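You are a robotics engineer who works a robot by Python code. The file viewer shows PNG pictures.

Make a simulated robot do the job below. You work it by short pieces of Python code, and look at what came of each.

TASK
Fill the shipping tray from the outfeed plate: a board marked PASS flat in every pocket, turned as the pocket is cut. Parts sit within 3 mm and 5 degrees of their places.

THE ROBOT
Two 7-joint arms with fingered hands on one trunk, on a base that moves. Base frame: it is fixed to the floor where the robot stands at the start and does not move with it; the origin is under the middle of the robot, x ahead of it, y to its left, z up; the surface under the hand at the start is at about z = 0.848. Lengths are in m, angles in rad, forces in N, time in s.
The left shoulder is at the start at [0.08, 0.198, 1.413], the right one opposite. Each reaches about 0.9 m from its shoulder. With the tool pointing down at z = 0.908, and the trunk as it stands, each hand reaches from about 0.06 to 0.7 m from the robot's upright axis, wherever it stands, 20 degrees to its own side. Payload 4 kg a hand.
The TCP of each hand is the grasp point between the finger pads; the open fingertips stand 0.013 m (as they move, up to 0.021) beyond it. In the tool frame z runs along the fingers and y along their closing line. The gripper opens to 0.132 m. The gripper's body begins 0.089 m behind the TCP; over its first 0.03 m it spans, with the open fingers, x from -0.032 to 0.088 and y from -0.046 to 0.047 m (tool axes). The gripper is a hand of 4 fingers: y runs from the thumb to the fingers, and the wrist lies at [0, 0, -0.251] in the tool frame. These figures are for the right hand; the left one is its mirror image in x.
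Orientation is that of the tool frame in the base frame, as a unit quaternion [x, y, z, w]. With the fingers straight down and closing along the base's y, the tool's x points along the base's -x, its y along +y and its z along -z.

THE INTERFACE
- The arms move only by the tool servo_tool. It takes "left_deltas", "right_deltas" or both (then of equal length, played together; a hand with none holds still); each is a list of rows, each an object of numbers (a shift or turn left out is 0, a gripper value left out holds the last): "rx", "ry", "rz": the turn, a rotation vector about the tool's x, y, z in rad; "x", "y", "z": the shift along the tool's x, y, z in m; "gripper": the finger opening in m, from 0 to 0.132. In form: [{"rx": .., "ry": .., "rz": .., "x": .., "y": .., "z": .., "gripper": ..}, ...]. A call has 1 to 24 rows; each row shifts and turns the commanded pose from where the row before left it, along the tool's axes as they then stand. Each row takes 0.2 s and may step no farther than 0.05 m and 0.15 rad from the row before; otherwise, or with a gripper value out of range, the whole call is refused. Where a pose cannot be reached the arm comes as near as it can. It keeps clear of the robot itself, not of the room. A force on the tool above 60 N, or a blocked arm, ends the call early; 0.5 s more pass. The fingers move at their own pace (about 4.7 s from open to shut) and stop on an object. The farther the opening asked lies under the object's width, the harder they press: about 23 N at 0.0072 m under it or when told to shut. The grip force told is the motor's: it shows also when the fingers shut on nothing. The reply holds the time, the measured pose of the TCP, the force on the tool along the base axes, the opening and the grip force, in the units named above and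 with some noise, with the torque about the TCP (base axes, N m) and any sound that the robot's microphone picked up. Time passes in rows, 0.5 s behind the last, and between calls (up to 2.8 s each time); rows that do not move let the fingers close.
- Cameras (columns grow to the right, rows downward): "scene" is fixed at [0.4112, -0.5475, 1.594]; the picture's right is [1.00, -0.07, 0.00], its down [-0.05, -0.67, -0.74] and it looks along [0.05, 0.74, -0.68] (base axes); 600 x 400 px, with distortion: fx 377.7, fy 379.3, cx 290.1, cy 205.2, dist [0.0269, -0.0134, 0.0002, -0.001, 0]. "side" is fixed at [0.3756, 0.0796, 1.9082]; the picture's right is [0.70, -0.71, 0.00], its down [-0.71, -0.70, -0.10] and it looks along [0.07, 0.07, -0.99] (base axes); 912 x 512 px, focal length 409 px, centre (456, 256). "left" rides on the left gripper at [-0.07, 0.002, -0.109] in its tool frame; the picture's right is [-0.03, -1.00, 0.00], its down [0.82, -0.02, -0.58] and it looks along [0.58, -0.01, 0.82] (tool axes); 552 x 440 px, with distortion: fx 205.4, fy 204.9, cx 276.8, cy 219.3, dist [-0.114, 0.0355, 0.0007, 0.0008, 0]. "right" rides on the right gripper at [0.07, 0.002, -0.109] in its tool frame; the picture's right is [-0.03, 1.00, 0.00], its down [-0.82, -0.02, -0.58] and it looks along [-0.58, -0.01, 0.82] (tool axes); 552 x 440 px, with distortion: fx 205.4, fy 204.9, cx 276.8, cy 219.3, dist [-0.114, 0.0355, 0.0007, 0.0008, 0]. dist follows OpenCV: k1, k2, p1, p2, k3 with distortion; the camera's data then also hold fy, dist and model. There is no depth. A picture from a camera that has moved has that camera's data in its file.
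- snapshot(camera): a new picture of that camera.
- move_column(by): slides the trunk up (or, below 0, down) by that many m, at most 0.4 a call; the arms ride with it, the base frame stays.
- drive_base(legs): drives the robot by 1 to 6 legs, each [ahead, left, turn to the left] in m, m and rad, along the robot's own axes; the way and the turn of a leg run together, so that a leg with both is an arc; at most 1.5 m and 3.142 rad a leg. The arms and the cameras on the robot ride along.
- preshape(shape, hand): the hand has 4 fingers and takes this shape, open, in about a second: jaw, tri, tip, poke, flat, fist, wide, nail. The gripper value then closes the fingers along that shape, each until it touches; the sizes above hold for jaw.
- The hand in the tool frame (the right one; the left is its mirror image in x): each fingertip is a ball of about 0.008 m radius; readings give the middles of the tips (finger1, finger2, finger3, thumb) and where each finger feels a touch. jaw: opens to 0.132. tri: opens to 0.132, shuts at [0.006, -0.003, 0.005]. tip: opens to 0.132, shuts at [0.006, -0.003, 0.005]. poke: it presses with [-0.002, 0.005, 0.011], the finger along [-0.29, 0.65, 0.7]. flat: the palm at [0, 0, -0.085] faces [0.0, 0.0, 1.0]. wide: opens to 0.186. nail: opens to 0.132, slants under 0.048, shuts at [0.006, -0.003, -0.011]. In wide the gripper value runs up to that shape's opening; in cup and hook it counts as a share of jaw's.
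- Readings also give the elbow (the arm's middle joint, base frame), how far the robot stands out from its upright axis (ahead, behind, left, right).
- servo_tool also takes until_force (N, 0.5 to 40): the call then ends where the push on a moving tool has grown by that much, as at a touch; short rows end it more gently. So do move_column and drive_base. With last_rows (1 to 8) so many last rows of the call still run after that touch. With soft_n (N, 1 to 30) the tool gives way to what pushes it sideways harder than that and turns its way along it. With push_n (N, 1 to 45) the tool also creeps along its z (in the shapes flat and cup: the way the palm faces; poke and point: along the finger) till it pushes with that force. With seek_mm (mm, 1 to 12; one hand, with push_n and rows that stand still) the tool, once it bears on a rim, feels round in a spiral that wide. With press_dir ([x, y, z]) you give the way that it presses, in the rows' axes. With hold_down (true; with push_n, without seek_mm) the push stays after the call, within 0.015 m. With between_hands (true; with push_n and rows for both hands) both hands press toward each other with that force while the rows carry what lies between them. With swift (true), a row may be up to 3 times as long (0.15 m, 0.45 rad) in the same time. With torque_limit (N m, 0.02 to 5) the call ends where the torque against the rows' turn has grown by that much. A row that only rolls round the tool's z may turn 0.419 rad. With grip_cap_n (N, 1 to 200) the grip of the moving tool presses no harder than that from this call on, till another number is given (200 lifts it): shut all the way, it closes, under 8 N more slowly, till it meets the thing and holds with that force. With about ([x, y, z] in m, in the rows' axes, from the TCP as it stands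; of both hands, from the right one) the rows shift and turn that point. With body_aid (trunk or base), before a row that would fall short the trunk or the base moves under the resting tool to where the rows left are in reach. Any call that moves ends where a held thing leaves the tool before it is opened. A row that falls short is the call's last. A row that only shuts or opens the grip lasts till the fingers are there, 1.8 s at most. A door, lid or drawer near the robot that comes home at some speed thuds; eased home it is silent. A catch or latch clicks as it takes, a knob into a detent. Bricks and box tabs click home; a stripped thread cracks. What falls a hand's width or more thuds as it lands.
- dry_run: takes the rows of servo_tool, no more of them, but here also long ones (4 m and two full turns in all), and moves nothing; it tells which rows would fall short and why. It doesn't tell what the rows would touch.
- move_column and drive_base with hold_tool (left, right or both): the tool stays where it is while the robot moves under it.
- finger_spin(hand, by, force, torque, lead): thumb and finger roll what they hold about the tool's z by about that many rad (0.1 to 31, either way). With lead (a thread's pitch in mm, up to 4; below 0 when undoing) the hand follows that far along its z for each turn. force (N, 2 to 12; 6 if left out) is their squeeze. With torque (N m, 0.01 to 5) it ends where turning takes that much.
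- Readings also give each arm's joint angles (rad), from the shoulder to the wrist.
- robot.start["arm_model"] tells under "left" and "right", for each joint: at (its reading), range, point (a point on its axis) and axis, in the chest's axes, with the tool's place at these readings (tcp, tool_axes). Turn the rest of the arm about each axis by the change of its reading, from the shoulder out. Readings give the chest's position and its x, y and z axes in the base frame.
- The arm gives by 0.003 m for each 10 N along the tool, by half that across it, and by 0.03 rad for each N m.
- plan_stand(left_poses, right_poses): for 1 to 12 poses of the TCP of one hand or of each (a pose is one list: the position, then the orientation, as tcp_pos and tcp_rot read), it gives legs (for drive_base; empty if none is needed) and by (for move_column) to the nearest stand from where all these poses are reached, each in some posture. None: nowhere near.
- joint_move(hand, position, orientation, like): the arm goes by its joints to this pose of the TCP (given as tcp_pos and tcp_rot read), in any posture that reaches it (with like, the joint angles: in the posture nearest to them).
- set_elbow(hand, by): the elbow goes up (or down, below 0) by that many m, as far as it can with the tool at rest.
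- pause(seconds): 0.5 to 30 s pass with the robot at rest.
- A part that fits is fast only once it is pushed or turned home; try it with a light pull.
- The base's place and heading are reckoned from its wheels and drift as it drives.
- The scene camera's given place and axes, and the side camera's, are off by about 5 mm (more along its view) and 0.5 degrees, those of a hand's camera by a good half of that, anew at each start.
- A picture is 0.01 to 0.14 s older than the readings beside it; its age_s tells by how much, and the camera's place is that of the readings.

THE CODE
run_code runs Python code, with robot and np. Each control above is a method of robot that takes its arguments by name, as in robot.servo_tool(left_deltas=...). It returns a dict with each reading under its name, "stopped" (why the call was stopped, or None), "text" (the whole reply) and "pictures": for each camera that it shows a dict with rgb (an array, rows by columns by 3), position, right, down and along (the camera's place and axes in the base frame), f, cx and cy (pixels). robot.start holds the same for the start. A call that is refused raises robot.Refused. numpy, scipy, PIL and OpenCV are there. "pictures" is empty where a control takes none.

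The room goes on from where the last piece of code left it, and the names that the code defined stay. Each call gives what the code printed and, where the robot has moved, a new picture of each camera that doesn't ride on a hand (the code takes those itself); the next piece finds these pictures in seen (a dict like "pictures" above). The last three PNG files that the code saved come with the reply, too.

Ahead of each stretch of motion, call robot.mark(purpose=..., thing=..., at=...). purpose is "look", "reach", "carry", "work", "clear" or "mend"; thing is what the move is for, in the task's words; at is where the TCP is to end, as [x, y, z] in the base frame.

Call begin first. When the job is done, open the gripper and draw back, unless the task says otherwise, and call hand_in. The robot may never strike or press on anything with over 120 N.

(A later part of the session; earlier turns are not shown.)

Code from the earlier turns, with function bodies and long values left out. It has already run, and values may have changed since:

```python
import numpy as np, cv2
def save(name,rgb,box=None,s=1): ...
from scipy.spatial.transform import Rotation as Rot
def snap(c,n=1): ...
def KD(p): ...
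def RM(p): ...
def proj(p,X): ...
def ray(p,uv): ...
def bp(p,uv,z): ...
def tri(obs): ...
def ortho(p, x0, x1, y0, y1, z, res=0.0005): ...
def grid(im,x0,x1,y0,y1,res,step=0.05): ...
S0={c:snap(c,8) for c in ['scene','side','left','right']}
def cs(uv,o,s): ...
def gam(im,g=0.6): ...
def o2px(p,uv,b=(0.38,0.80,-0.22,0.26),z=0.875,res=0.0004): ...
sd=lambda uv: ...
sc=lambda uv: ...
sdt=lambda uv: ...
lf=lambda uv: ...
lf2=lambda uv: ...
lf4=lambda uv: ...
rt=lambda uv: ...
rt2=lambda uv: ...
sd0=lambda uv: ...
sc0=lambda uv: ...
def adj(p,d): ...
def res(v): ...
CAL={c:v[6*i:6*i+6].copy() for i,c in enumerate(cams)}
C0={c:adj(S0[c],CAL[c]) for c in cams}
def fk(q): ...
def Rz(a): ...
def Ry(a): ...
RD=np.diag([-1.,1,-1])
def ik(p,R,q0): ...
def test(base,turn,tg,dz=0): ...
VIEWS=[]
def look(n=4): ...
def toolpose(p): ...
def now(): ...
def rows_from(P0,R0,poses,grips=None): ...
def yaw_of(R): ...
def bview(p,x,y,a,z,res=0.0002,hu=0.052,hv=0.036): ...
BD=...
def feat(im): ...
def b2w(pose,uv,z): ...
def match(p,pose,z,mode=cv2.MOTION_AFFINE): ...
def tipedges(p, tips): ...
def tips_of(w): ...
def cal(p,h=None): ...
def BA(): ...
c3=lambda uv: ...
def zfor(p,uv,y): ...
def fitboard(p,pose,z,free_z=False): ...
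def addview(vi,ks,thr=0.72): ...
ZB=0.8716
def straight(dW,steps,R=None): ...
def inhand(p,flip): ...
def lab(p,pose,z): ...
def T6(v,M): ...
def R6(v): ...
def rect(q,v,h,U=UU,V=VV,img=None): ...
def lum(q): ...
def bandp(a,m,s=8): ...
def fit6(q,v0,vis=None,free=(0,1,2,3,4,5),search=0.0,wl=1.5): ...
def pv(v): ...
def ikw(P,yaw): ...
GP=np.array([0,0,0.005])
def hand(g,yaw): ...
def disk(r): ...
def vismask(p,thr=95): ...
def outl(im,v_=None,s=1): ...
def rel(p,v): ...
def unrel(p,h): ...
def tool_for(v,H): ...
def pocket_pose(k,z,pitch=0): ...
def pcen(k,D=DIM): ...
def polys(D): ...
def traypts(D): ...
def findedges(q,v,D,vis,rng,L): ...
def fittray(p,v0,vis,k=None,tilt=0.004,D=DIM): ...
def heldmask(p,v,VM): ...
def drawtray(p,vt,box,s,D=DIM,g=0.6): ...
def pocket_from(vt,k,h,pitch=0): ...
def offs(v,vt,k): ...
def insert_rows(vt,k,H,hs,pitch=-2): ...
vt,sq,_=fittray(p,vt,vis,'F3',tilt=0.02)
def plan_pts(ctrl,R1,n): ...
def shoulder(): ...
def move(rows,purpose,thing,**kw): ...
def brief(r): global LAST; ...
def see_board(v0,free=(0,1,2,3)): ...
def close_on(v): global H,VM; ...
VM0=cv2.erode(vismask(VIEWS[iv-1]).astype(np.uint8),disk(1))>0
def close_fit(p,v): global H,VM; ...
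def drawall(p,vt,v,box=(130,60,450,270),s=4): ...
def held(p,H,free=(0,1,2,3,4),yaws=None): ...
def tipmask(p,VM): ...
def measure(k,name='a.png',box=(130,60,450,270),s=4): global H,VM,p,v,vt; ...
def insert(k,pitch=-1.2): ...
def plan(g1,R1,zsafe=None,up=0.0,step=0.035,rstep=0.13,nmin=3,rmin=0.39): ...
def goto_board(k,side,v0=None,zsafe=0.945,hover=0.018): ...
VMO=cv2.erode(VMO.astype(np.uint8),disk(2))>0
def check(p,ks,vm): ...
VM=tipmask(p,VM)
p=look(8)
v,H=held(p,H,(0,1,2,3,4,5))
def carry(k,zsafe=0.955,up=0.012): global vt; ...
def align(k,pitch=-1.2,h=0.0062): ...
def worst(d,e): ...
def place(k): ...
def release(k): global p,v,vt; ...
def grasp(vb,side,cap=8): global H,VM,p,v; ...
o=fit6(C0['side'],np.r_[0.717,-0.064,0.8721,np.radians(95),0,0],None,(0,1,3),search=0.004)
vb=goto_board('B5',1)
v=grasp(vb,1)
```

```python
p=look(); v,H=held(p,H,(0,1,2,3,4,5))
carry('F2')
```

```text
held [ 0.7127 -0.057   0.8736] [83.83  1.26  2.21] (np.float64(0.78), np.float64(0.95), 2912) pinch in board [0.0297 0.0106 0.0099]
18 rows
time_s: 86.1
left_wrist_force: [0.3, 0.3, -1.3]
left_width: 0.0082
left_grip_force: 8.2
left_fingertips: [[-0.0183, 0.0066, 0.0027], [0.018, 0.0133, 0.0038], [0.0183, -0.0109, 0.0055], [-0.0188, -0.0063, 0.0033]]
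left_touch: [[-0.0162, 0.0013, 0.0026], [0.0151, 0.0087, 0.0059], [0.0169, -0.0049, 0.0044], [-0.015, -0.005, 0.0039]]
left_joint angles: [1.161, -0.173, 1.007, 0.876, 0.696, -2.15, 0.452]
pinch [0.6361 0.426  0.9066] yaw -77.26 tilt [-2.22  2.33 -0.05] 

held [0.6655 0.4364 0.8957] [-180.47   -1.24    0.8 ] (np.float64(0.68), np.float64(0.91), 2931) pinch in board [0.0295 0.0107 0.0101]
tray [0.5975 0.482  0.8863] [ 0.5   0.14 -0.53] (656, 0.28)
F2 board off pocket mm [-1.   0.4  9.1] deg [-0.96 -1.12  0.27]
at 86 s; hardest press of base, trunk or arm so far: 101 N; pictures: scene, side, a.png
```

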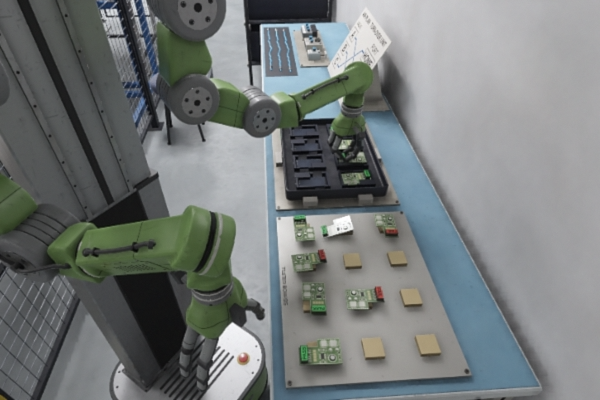

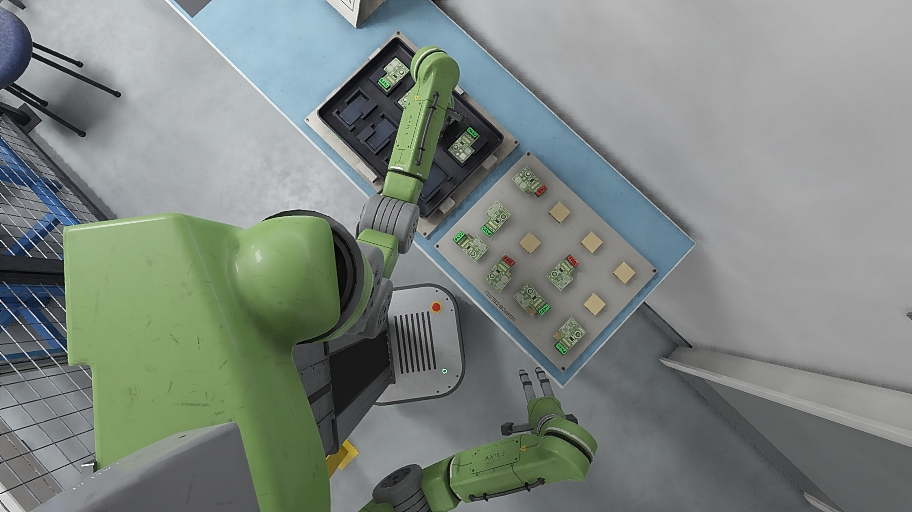

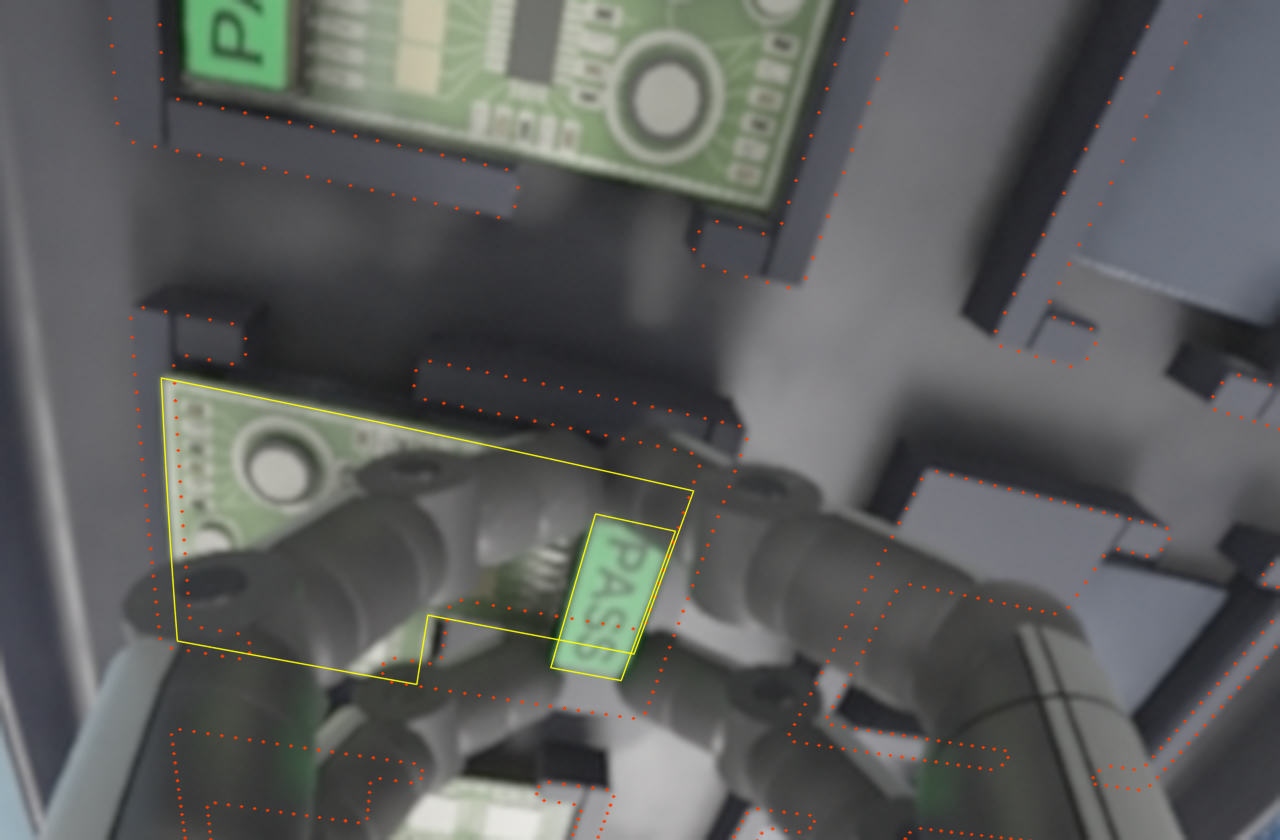

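```python
place('F2')
```

```text
F2 board off pocket mm [-1.   0.4  9.1] deg [-0.96 -1.12  0.27]
F2 board off pocket mm [-1.   0.4  9.1] deg [-0.96 -1.12  0.27]
time_s: 88.2
left_wrist_force: [0.0, -1.2, 1.8]
left_width: 0.0075
left_grip_force: 5.8
left_fingertips: [[-0.0183, 0.0066, 0.0027], [0.018, 0.0128, 0.0051], [0.0183, -0.0109, 0.0055], [-0.0184, -0.0075, 0.0046]]
left_touch: [[-0.0164, 0.002, 0.0049], [0.0161, 0.0088, 0.0059], [0.0168, -0.0052, 0.0055], [-0.0138, -0.0057, 0.0041]]
left_joint angles: [1.159, -0.169, 0.986, 0.873, 0.677, -2.121, 0.454]
stopped in row 8 (left hand): the force on the tool changed by as much as was asked; the commanded pose now lies on the row's line, as far along as the tool got
pinch [0.636  0.4262 0.8974] yaw -76.25 tilt [-2.19  2.4  -0.05] 

held [0.665  0.437  0.8858] [-180.11   -1.9     0.15] (np.float64(0.7), np.float64(0.91), 2963) pinch in board [0.0294 0.0109 0.0106]
tray [0.5988 0.4831 0.8864] [ 0.49  0.06 -0.48] (595, 0.29)
F2 board off pocket mm [ 0.8  0.6 -0.9] deg [-0.59 -1.84 -0.33]
time_s: 89.7
left_wrist_force: [-0.4, 0.9, 0.4]
left_width: 0.0276
left_grip_force: 0.1
left_fingertips: [[-0.0173, 0.0252, 0.0062], [0.0178, 0.0213, 0.0047], [0.0185, -0.0205, 0.0046], [-0.0178, -0.0213, 0.0046]]
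left_touch: [[-0.0226, 0.024, 0.0152], -, -, -]
left_joint angles: [1.161, -0.173, 0.991, 0.873, 0.681, -2.126, 0.456]
pinch [0.6356 0.426  0.898 ] yaw -76.29 tilt [-2.34  2.43 -0.05] 

(np.float64(0.54), np.float64(0.96), 3083)
F2 board off pocket mm [-0.   0.  -3.8] deg [-0.27  0.61 -0.02]
at 90 s; hardest press of base, trunk or arm so far: 101 N; pictures: scene, side, a.png, b.png
```

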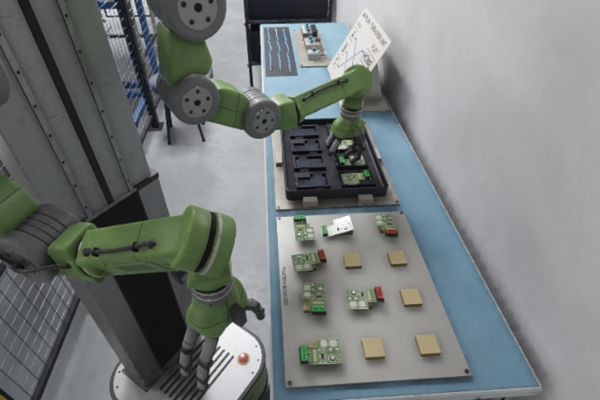

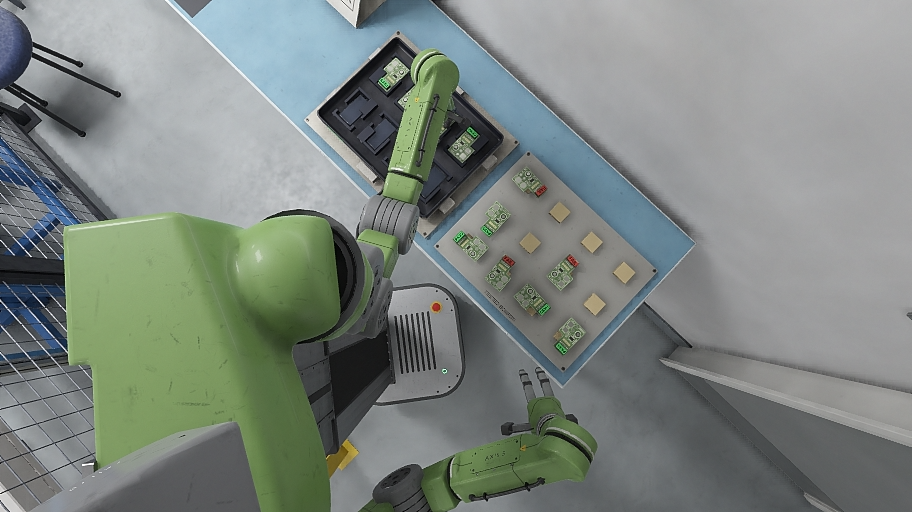

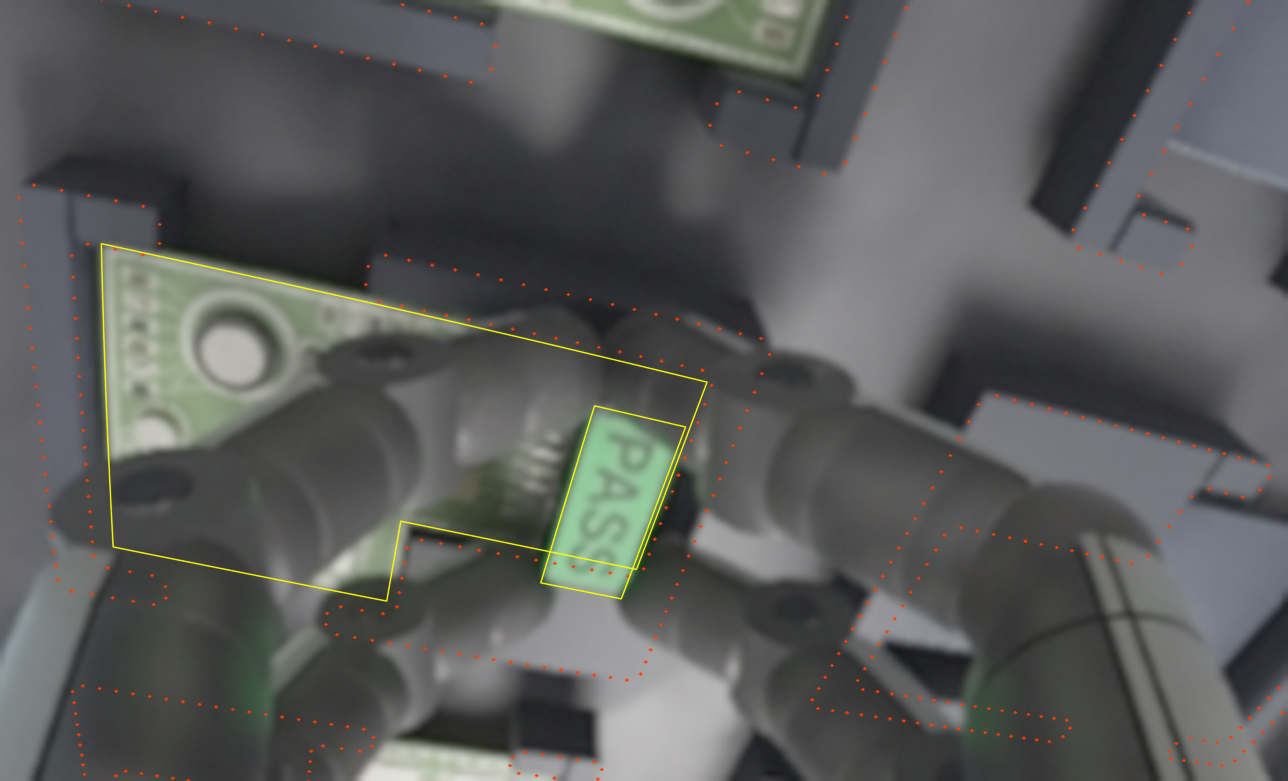

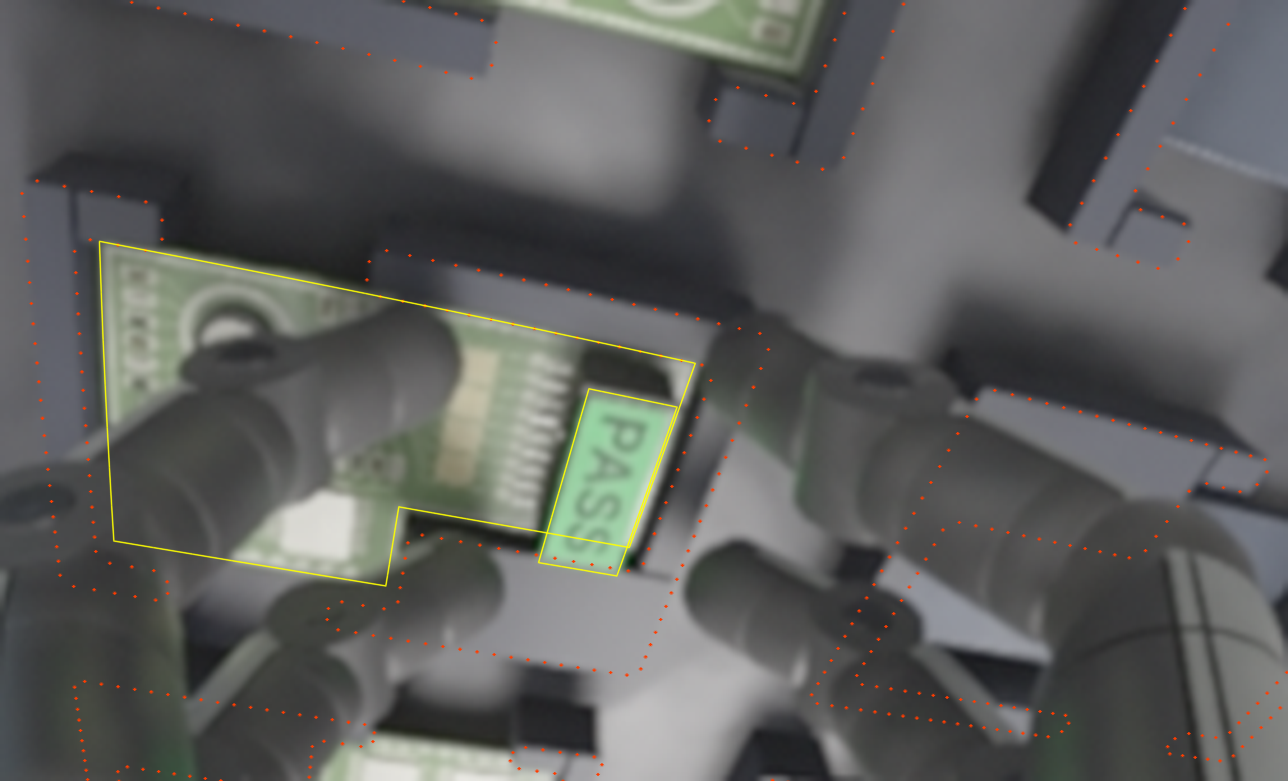

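```python
BD['B6']=[0.4957,-0.0588,np.radians(-93.3)]
vb=goto_board('B6',-1)
```

```text
18 rows
time_s: 93.8
left_wrist_force: [0.7, -0.4, 0.7]
left_width: 0.0285
left_grip_force: 0.0
left_fingertips: [[-0.0179, 0.0223, 0.005], [0.0177, 0.0222, 0.0054], [0.0181, -0.0217, 0.0049], [-0.0183, -0.0224, 0.0054]]
left_joint angles: [-0.281, -0.393, 1.077, 1.045, 0.731, -2.145, 0.051]
pinch [ 0.5014 -0.0923  0.8971] yaw -183.04 tilt [-0.41  0.44 -0.  ] 

board [ 0.4962 -0.0598  0.8717] [-93.36   0.     0.  ] (np.float64(0.86), np.float64(0.95), 4930) grasp [ 0.5026 -0.0916  0.8825]
at 94 s; hardest press of base, trunk or arm so far: 101 N; pictures: scene, side, a.png
```

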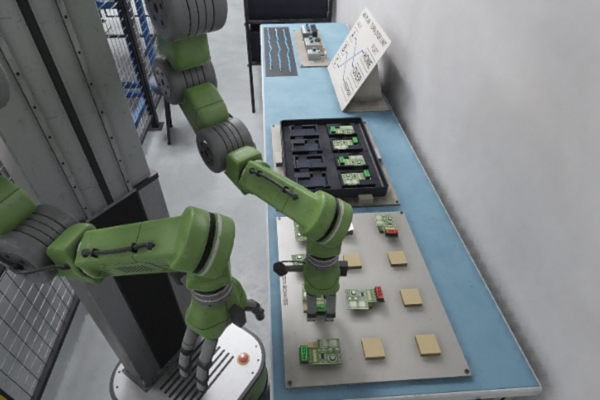

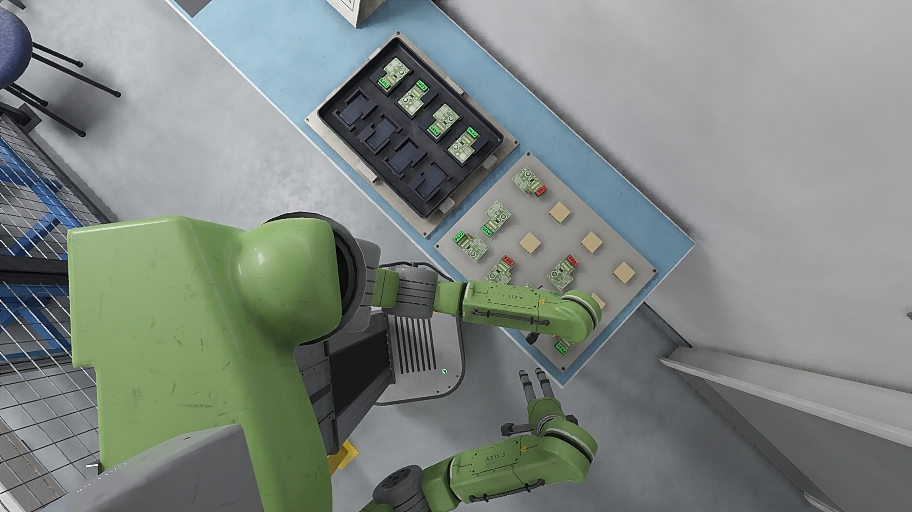

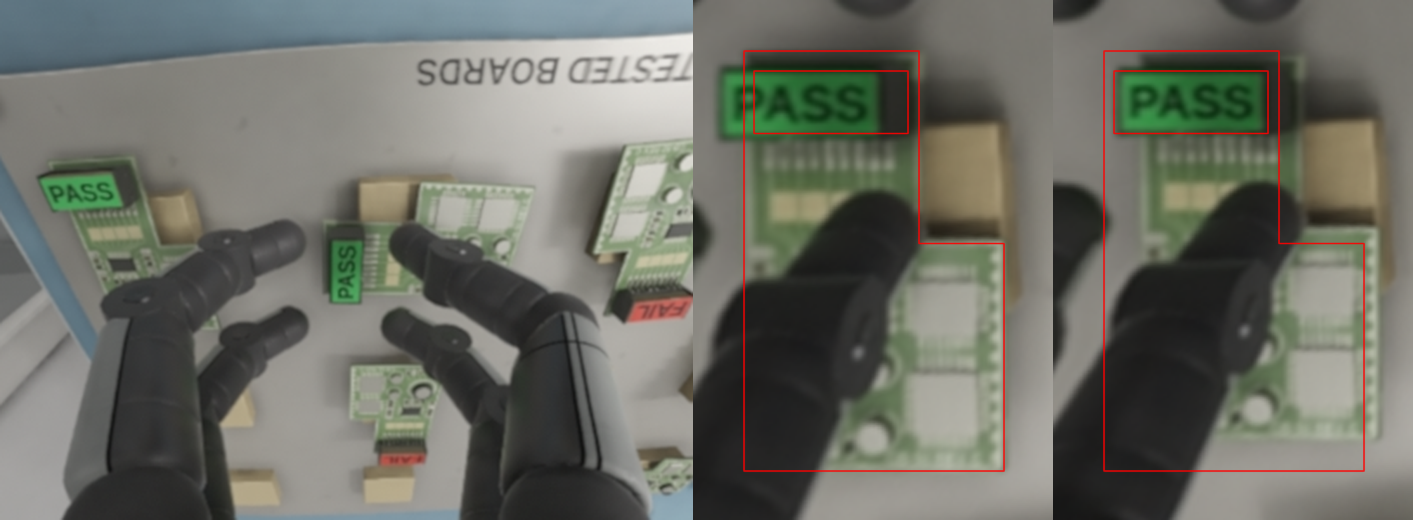

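```python
o=fit6(cal(VIEWS[-1]),np.r_[0.495,-0.181,ZB,np.radians(178.5),0,0],VMO,(0,1,2,3),search=0.0045); print('B7',pv(o[0]),o[1]); vB7=o[0]
v=grasp(vb,-1)
```

```text
B7 [ 0.4956 -0.1809  0.8717] [178.95   0.     0.  ] (np.float64(0.91), np.float64(0.97), 5422)
time_s: 95.7
left_wrist_force: [-0.3, -0.6, 0.1]
left_width: 0.0288
left_grip_force: 0.0
left_fingertips: [[-0.0179, 0.0223, 0.005], [0.0177, 0.0222, 0.0054], [0.0181, -0.0217, 0.0049], [-0.0183, -0.0224, 0.0054]]
left_joint angles: [-0.272, -0.375, 1.035, 1.038, 0.703, -2.093, 0.012]
stopped in row 7 (left hand): the force on the tool changed by as much as was asked; the commanded pose now lies on the row's line, as far along as the tool got
pinch [ 0.5025 -0.09    0.8832] yaw -183.00 tilt [-0.33  0.32 -0.  ] 

down [ 0.4951 -0.0581  0.8721] [-93.4   0.    0. ] (np.float64(0.81), np.float64(0.95), 4297) pinch in board [0.0313 0.0093 0.0111]
time_s: 98.3
left_wrist_force: [-0.2, 0.0, 2.4]
left_mean force: [0.08, -0.01, 0.62]
left_width: 0.0081
left_grip_force: 8.1
left_fingertips: [[-0.018, 0.0147, 0.0055], [0.018, 0.0085, 0.004], [0.0184, -0.0085, 0.0032], [-0.019, -0.0112, 0.0049]]
left_touch: [[-0.0177, 0.0086, 0.0054], [0.0141, 0.003, 0.0034], [0.0128, -0.0058, 0.0046], [-0.0176, -0.0082, 0.0083]]
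left_joint angles: [-0.269, -0.372, 1.033, 1.033, 0.705, -2.094, 0.01]
pinch [ 0.5045 -0.0897  0.8823] yaw -182.99 tilt [-0.36  0.25 -0.  ] 

held [ 0.4908 -0.0578  0.8723] [-84.07   0.     0.  ] (np.float64(0.7), np.float64(0.95), 5765) pinch in board [0.0331 0.0104 0.01  ]
at 98 s; hardest press of base, trunk or arm so far: 101 N; pictures: scene, side, b.png
```

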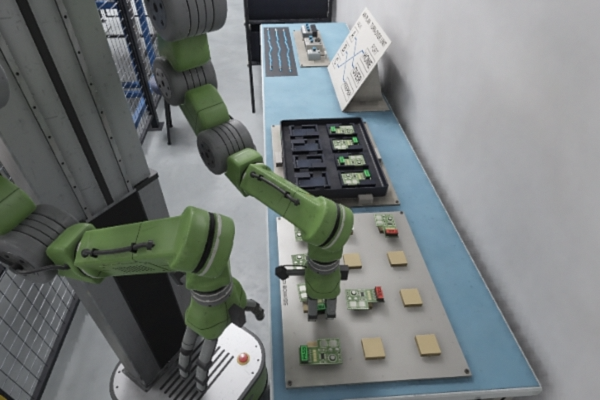

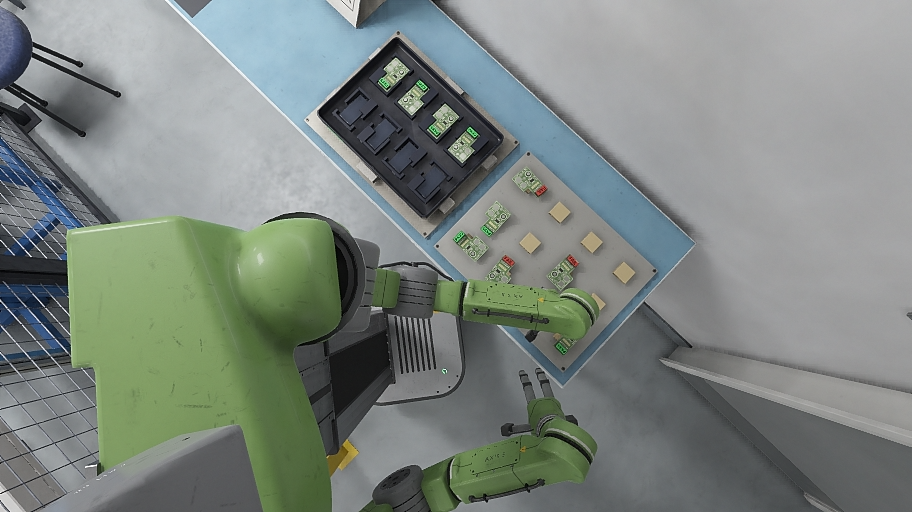

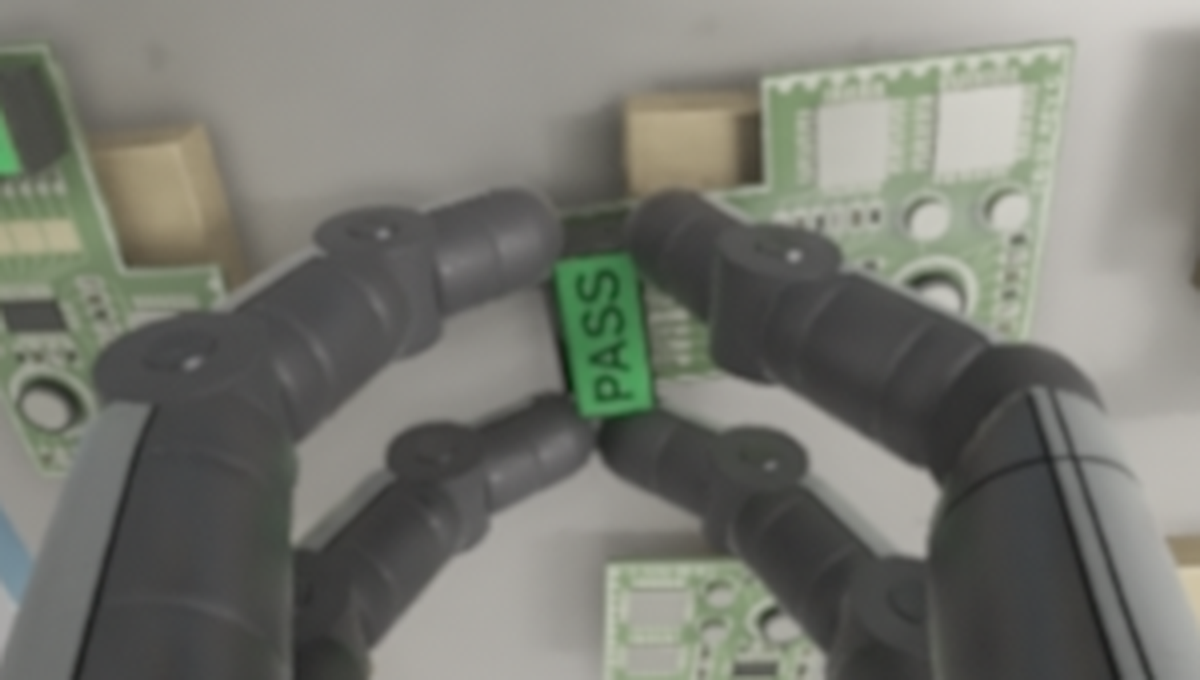

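```python
p=look(); v,H=held(p,H,(0,1,2,3,4,5))
carry('N4')
```

```text
held [ 0.4911 -0.0577  0.8719] [-83.56   1.04   1.11] (np.float64(0.74), np.float64(0.95), 5722) pinch in board [0.0331 0.01   0.0108]
24 rows
time_s: 104.2
left_wrist_force: [-0.1, -0.1, -0.4]
left_width: 0.0073
left_grip_force: 8.4
left_fingertips: [[-0.0185, 0.0127, 0.005], [0.018, 0.0069, 0.0037], [0.018, -0.0071, 0.0046], [-0.019, -0.0112, 0.0049]]
left_touch: [[-0.0154, 0.0092, 0.0055], [0.0146, 0.002, 0.0044], [0.0142, -0.0049, 0.0047], [-0.0184, -0.0056, 0.0048]]
left_joint angles: [1.639, 0.244, 0.75, 0.616, 0.684, -1.963, -0.503]
pinch [0.5634 0.6277 0.9021] yaw -99.09 tilt [ 2.02 -0.96 -0.02] 

held [0.5306 0.6166 0.8902] [ 1.65 -2.42 -2.02] (np.float64(0.49), np.float64(0.88), 6006) pinch in board [0.0335 0.0098 0.0109]
tray [0.5986 0.4808 0.8862] [ 0.44  0.03 -0.18] (316, 0.24)
N4 board off pocket mm [-0.4 -1.7  4.4] deg [ 1.2  -2.45 -1.83]
at 104 s; hardest press of base, trunk or arm so far: 101 N; pictures: scene, side, a.png
```

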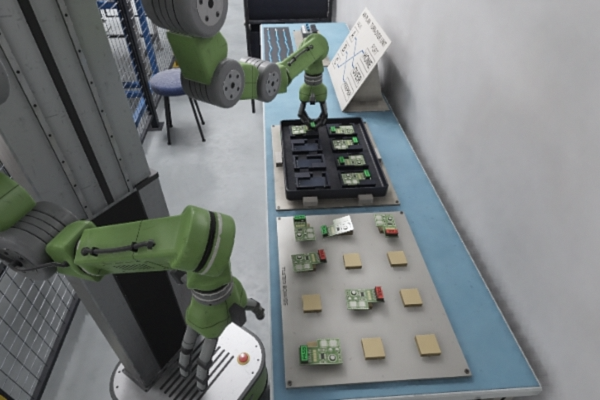

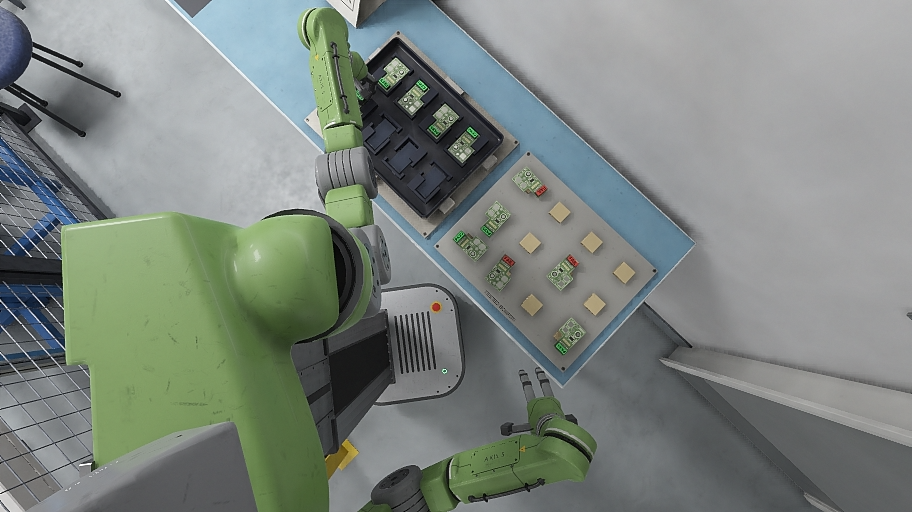

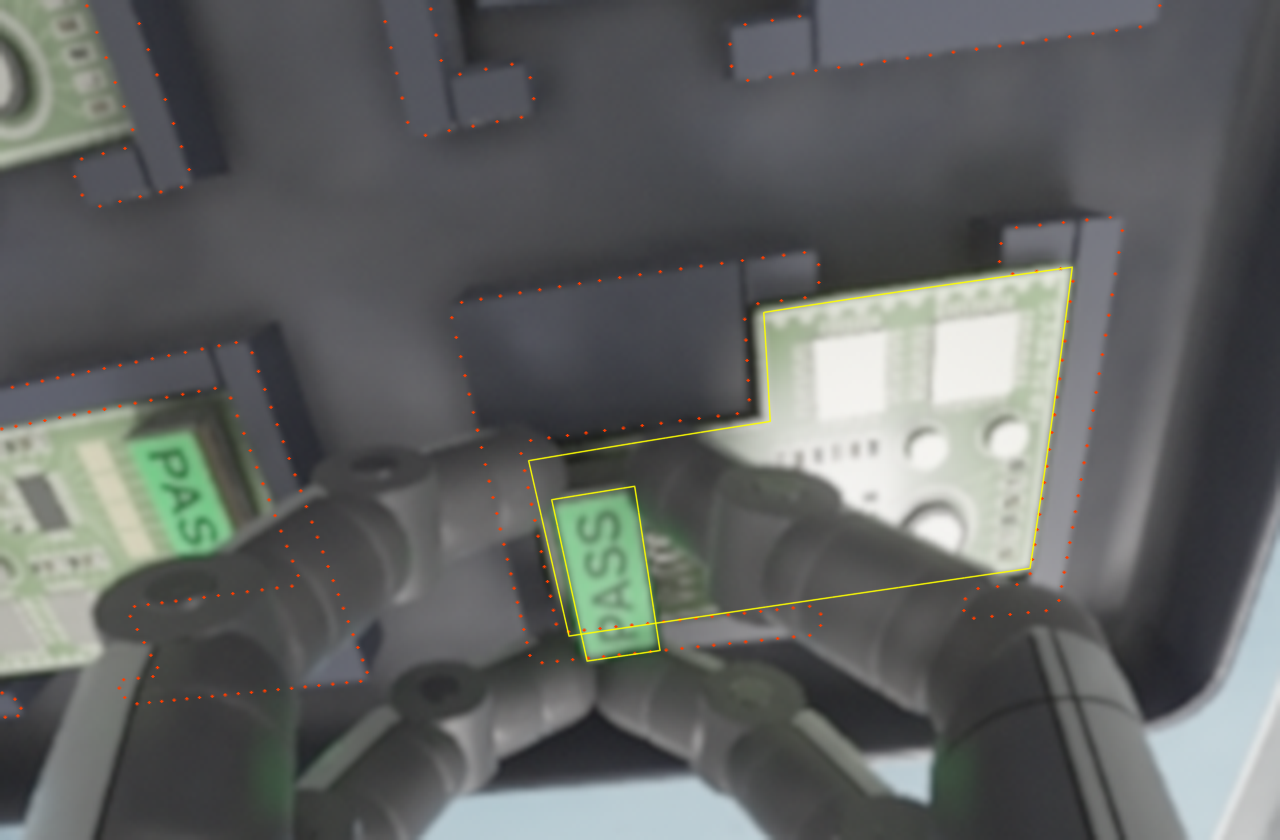

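```python
def insert(k,pitch=-1.2):
    d,e=offs(v,vt,k); h0=d[2]
    hs=([h0-0.0015] if h0>0.0075 else [])+[min(0.0055,h0-0.0003)]
    hs+=[h for h in [0.0035,0.0015,0,-0.001,-0.002,-0.003,-0.004] if h<hs[-1]]
    move(insert_rows(vt,k,H,hs,pitch),"carry","board marked PASS",until_force=2.0)
    return measure(k,box=(150,100,430,270),s=4.6)
d,e=align('N4',-1.5,0.0048)
if worst(d,e)<0.002:
    d,e=insert('N4',float(np.degrees(e[1])))
    if worst(d,e)<0.0014 and d[2]<0.0008: release('N4')
```

```text
time_s: 105.0
left_wrist_force: [-0.7, 0.7, -0.4]
left_width: 0.0073
left_grip_force: 7.2
left_fingertips: [[-0.0185, 0.0127, 0.005], [0.018, 0.0069, 0.0037], [0.018, -0.0071, 0.0046], [-0.019, -0.0112, 0.0049]]
left_touch: [[-0.0157, 0.0092, 0.006], [0.0152, 0.0024, 0.0038], [0.0146, -0.0049, 0.0036], [-0.0177, -0.0063, 0.0048]]
left_joint angles: [1.621, 0.239, 0.749, 0.628, 0.649, -1.955, -0.506]
pinch [0.5669 0.6293 0.9035] yaw -100.06 tilt [0.88 0.47 0.  ] 

held [0.5338 0.619  0.8917] [ 0.65 -1.58 -0.5 ] (np.float64(0.5), np.float64(0.86), 6025) pinch in board [0.0335 0.0098 0.0109]
tray [0.6001 0.4819 0.8873] [ 0.41 -0.09 -0.12] (317, 0.25)
N4 board off pocket mm [ 1.3 -0.4  4.8] deg [ 0.24 -1.48 -0.38]
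N4 board off pocket mm [ 1.3 -0.4  4.8] deg [ 0.24 -1.48 -0.38]
time_s: 107.2
left_wrist_force: [-0.4, 0.5, 0.3]
left_width: 0.0074
left_grip_force: 8.4
left_fingertips: [[-0.0185, 0.0127, 0.005], [0.018, 0.0069, 0.0037], [0.018, -0.0071, 0.0046], [-0.019, -0.0112, 0.0049]]
left_touch: [[-0.0173, 0.009, 0.0055], [0.0149, 0.0022, 0.0039], [0.0134, -0.0044, 0.0043], [-0.0177, -0.0063, 0.0046]]
left_joint angles: [1.621, 0.237, 0.735, 0.634, 0.632, -1.93, -0.527]
stopped in row 8 (left hand): the force on the tool changed by as much as was asked; the commanded pose now lies on the row's line, as far along as the tool got
pinch [0.565  0.6307 0.8967] yaw -100.46 tilt [0.66 0.8  0.  ] 

held [0.5318 0.6208 0.8848] [ 0.18 -1.66 -0.36] (np.float64(0.49), np.float64(0.85), 6024) pinch in board [0.0336 0.0097 0.0109]
tray [0.599  0.4828 0.8867] [ 0.49 -0.   -0.29] (299, 0.25)
N4 board off pocket mm [ 0.6  0.6 -1.2] deg [-0.32 -1.65 -0.07]
time_s: 108.8
left_wrist_force: [-0.1, -0.6, -0.6]
left_width: 0.026
left_grip_force: 0.0
left_fingertips: [[-0.0178, 0.0211, 0.0056], [0.0182, 0.0213, 0.0049], [0.0169, -0.021, 0.0047], [-0.0185, -0.0199, 0.005]]
left_joint angles: [1.621, 0.234, 0.742, 0.635, 0.635, -1.937, -0.524]
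pinch [0.5642 0.63   0.9002] yaw -100.54 tilt [0.72 0.87 0.01] 

(np.float64(0.44), np.float64(0.94), 6026)
N4 board off pocket mm [-0.3 -0.5 -4.6] deg [ 0.36  0.29 -0.56]
at 109 s; hardest press of base, trunk or arm so far: 101 N; pictures: scene, side, a.png, b.png
```

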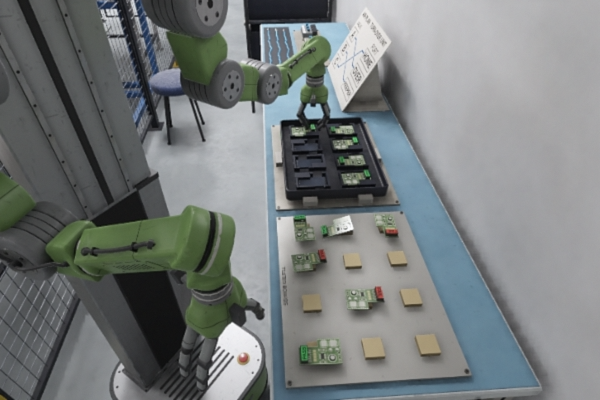

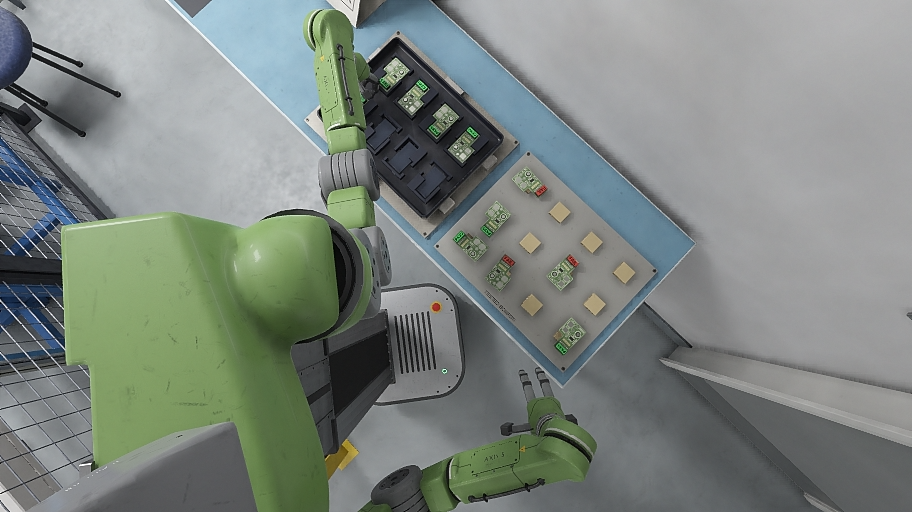

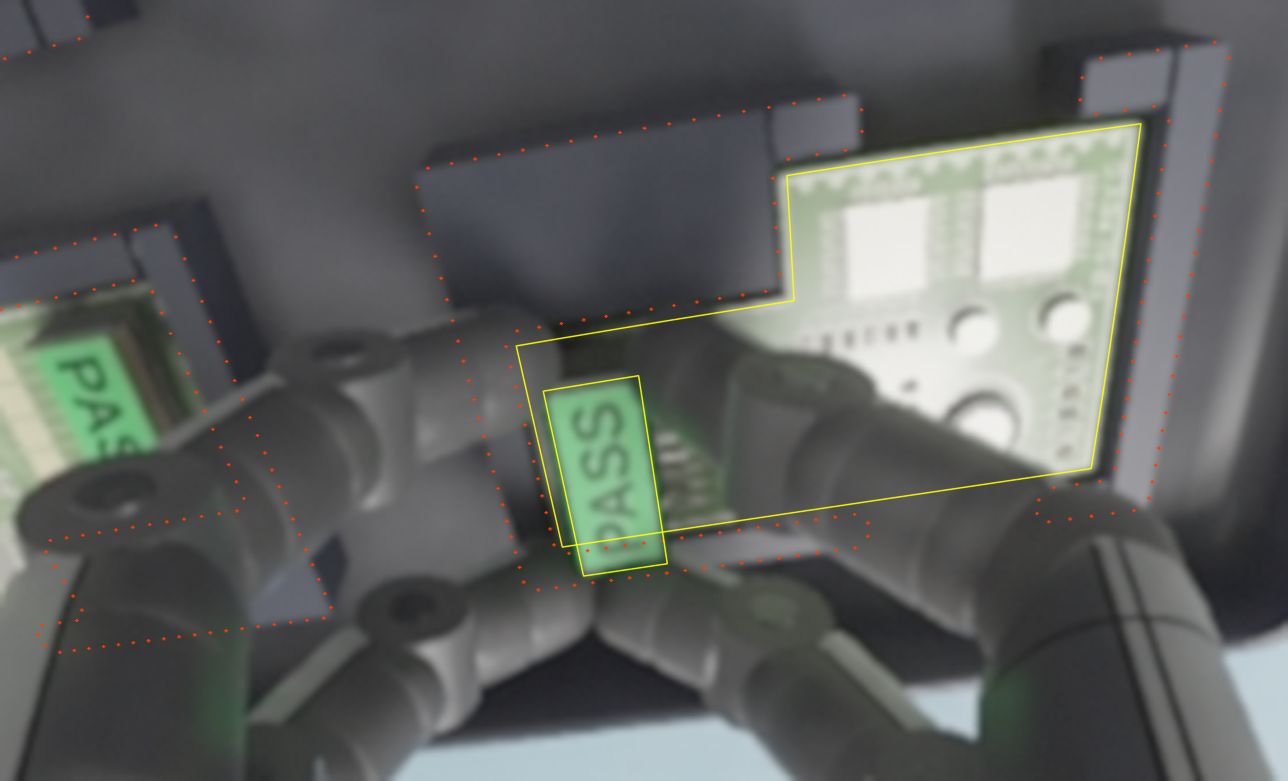

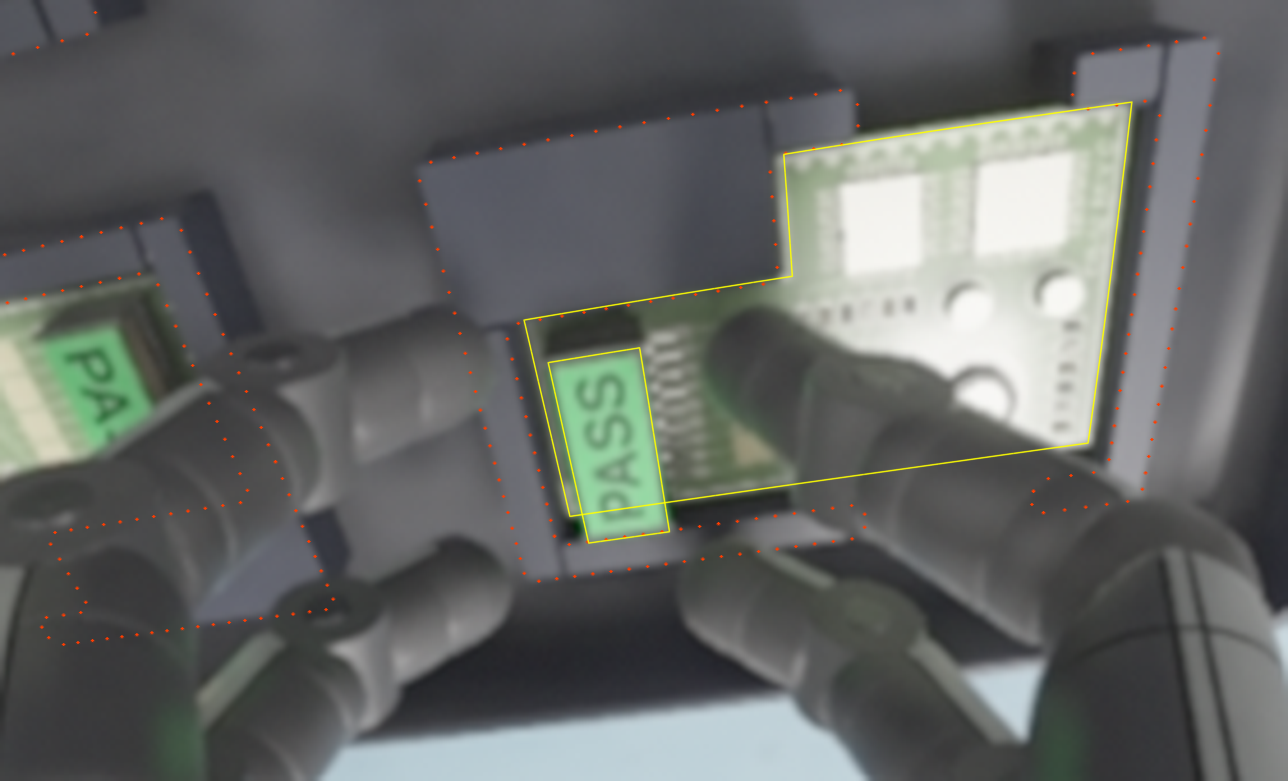

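```python
S1=adj(snap('side',4),CAL['side'])
save('a.png',gam(S1['rgb'],0.7),(270,280,490,512),5)
print('fence feet',bp(C0['side'],[(183,283),(25,112),(196,282)],0.0), 'yellow',bp(S1,[(358,452),(348,439),(340,470)],0.0))
b=(-0.8,0.5,-0.6,1.0); save('b.png',np.hstack([grid(gam(ortho(c,*b,0.0,0.0025),0.7),*b,0.0025,0.2) for c in [cal(S0['left']),S1]]))
save('c.png',gam(S0['left']['rgb'],0.6),(100,130,552,350),3)
```

```text
fence feet [[-0.4814  1.0382  0.    ]
 [-0.4674  2.2142  0.    ]
 [-0.4356  0.9982  0.    ]] yellow [[-0.4348 -0.0895  0.    ]
 [-0.4273 -0.0171 -0.    ]
 [-0.545  -0.0875  0.    ]]
at 109 s; hardest press of base, trunk or arm so far: 101 N; pictures: a.png, b.png, c.png
```

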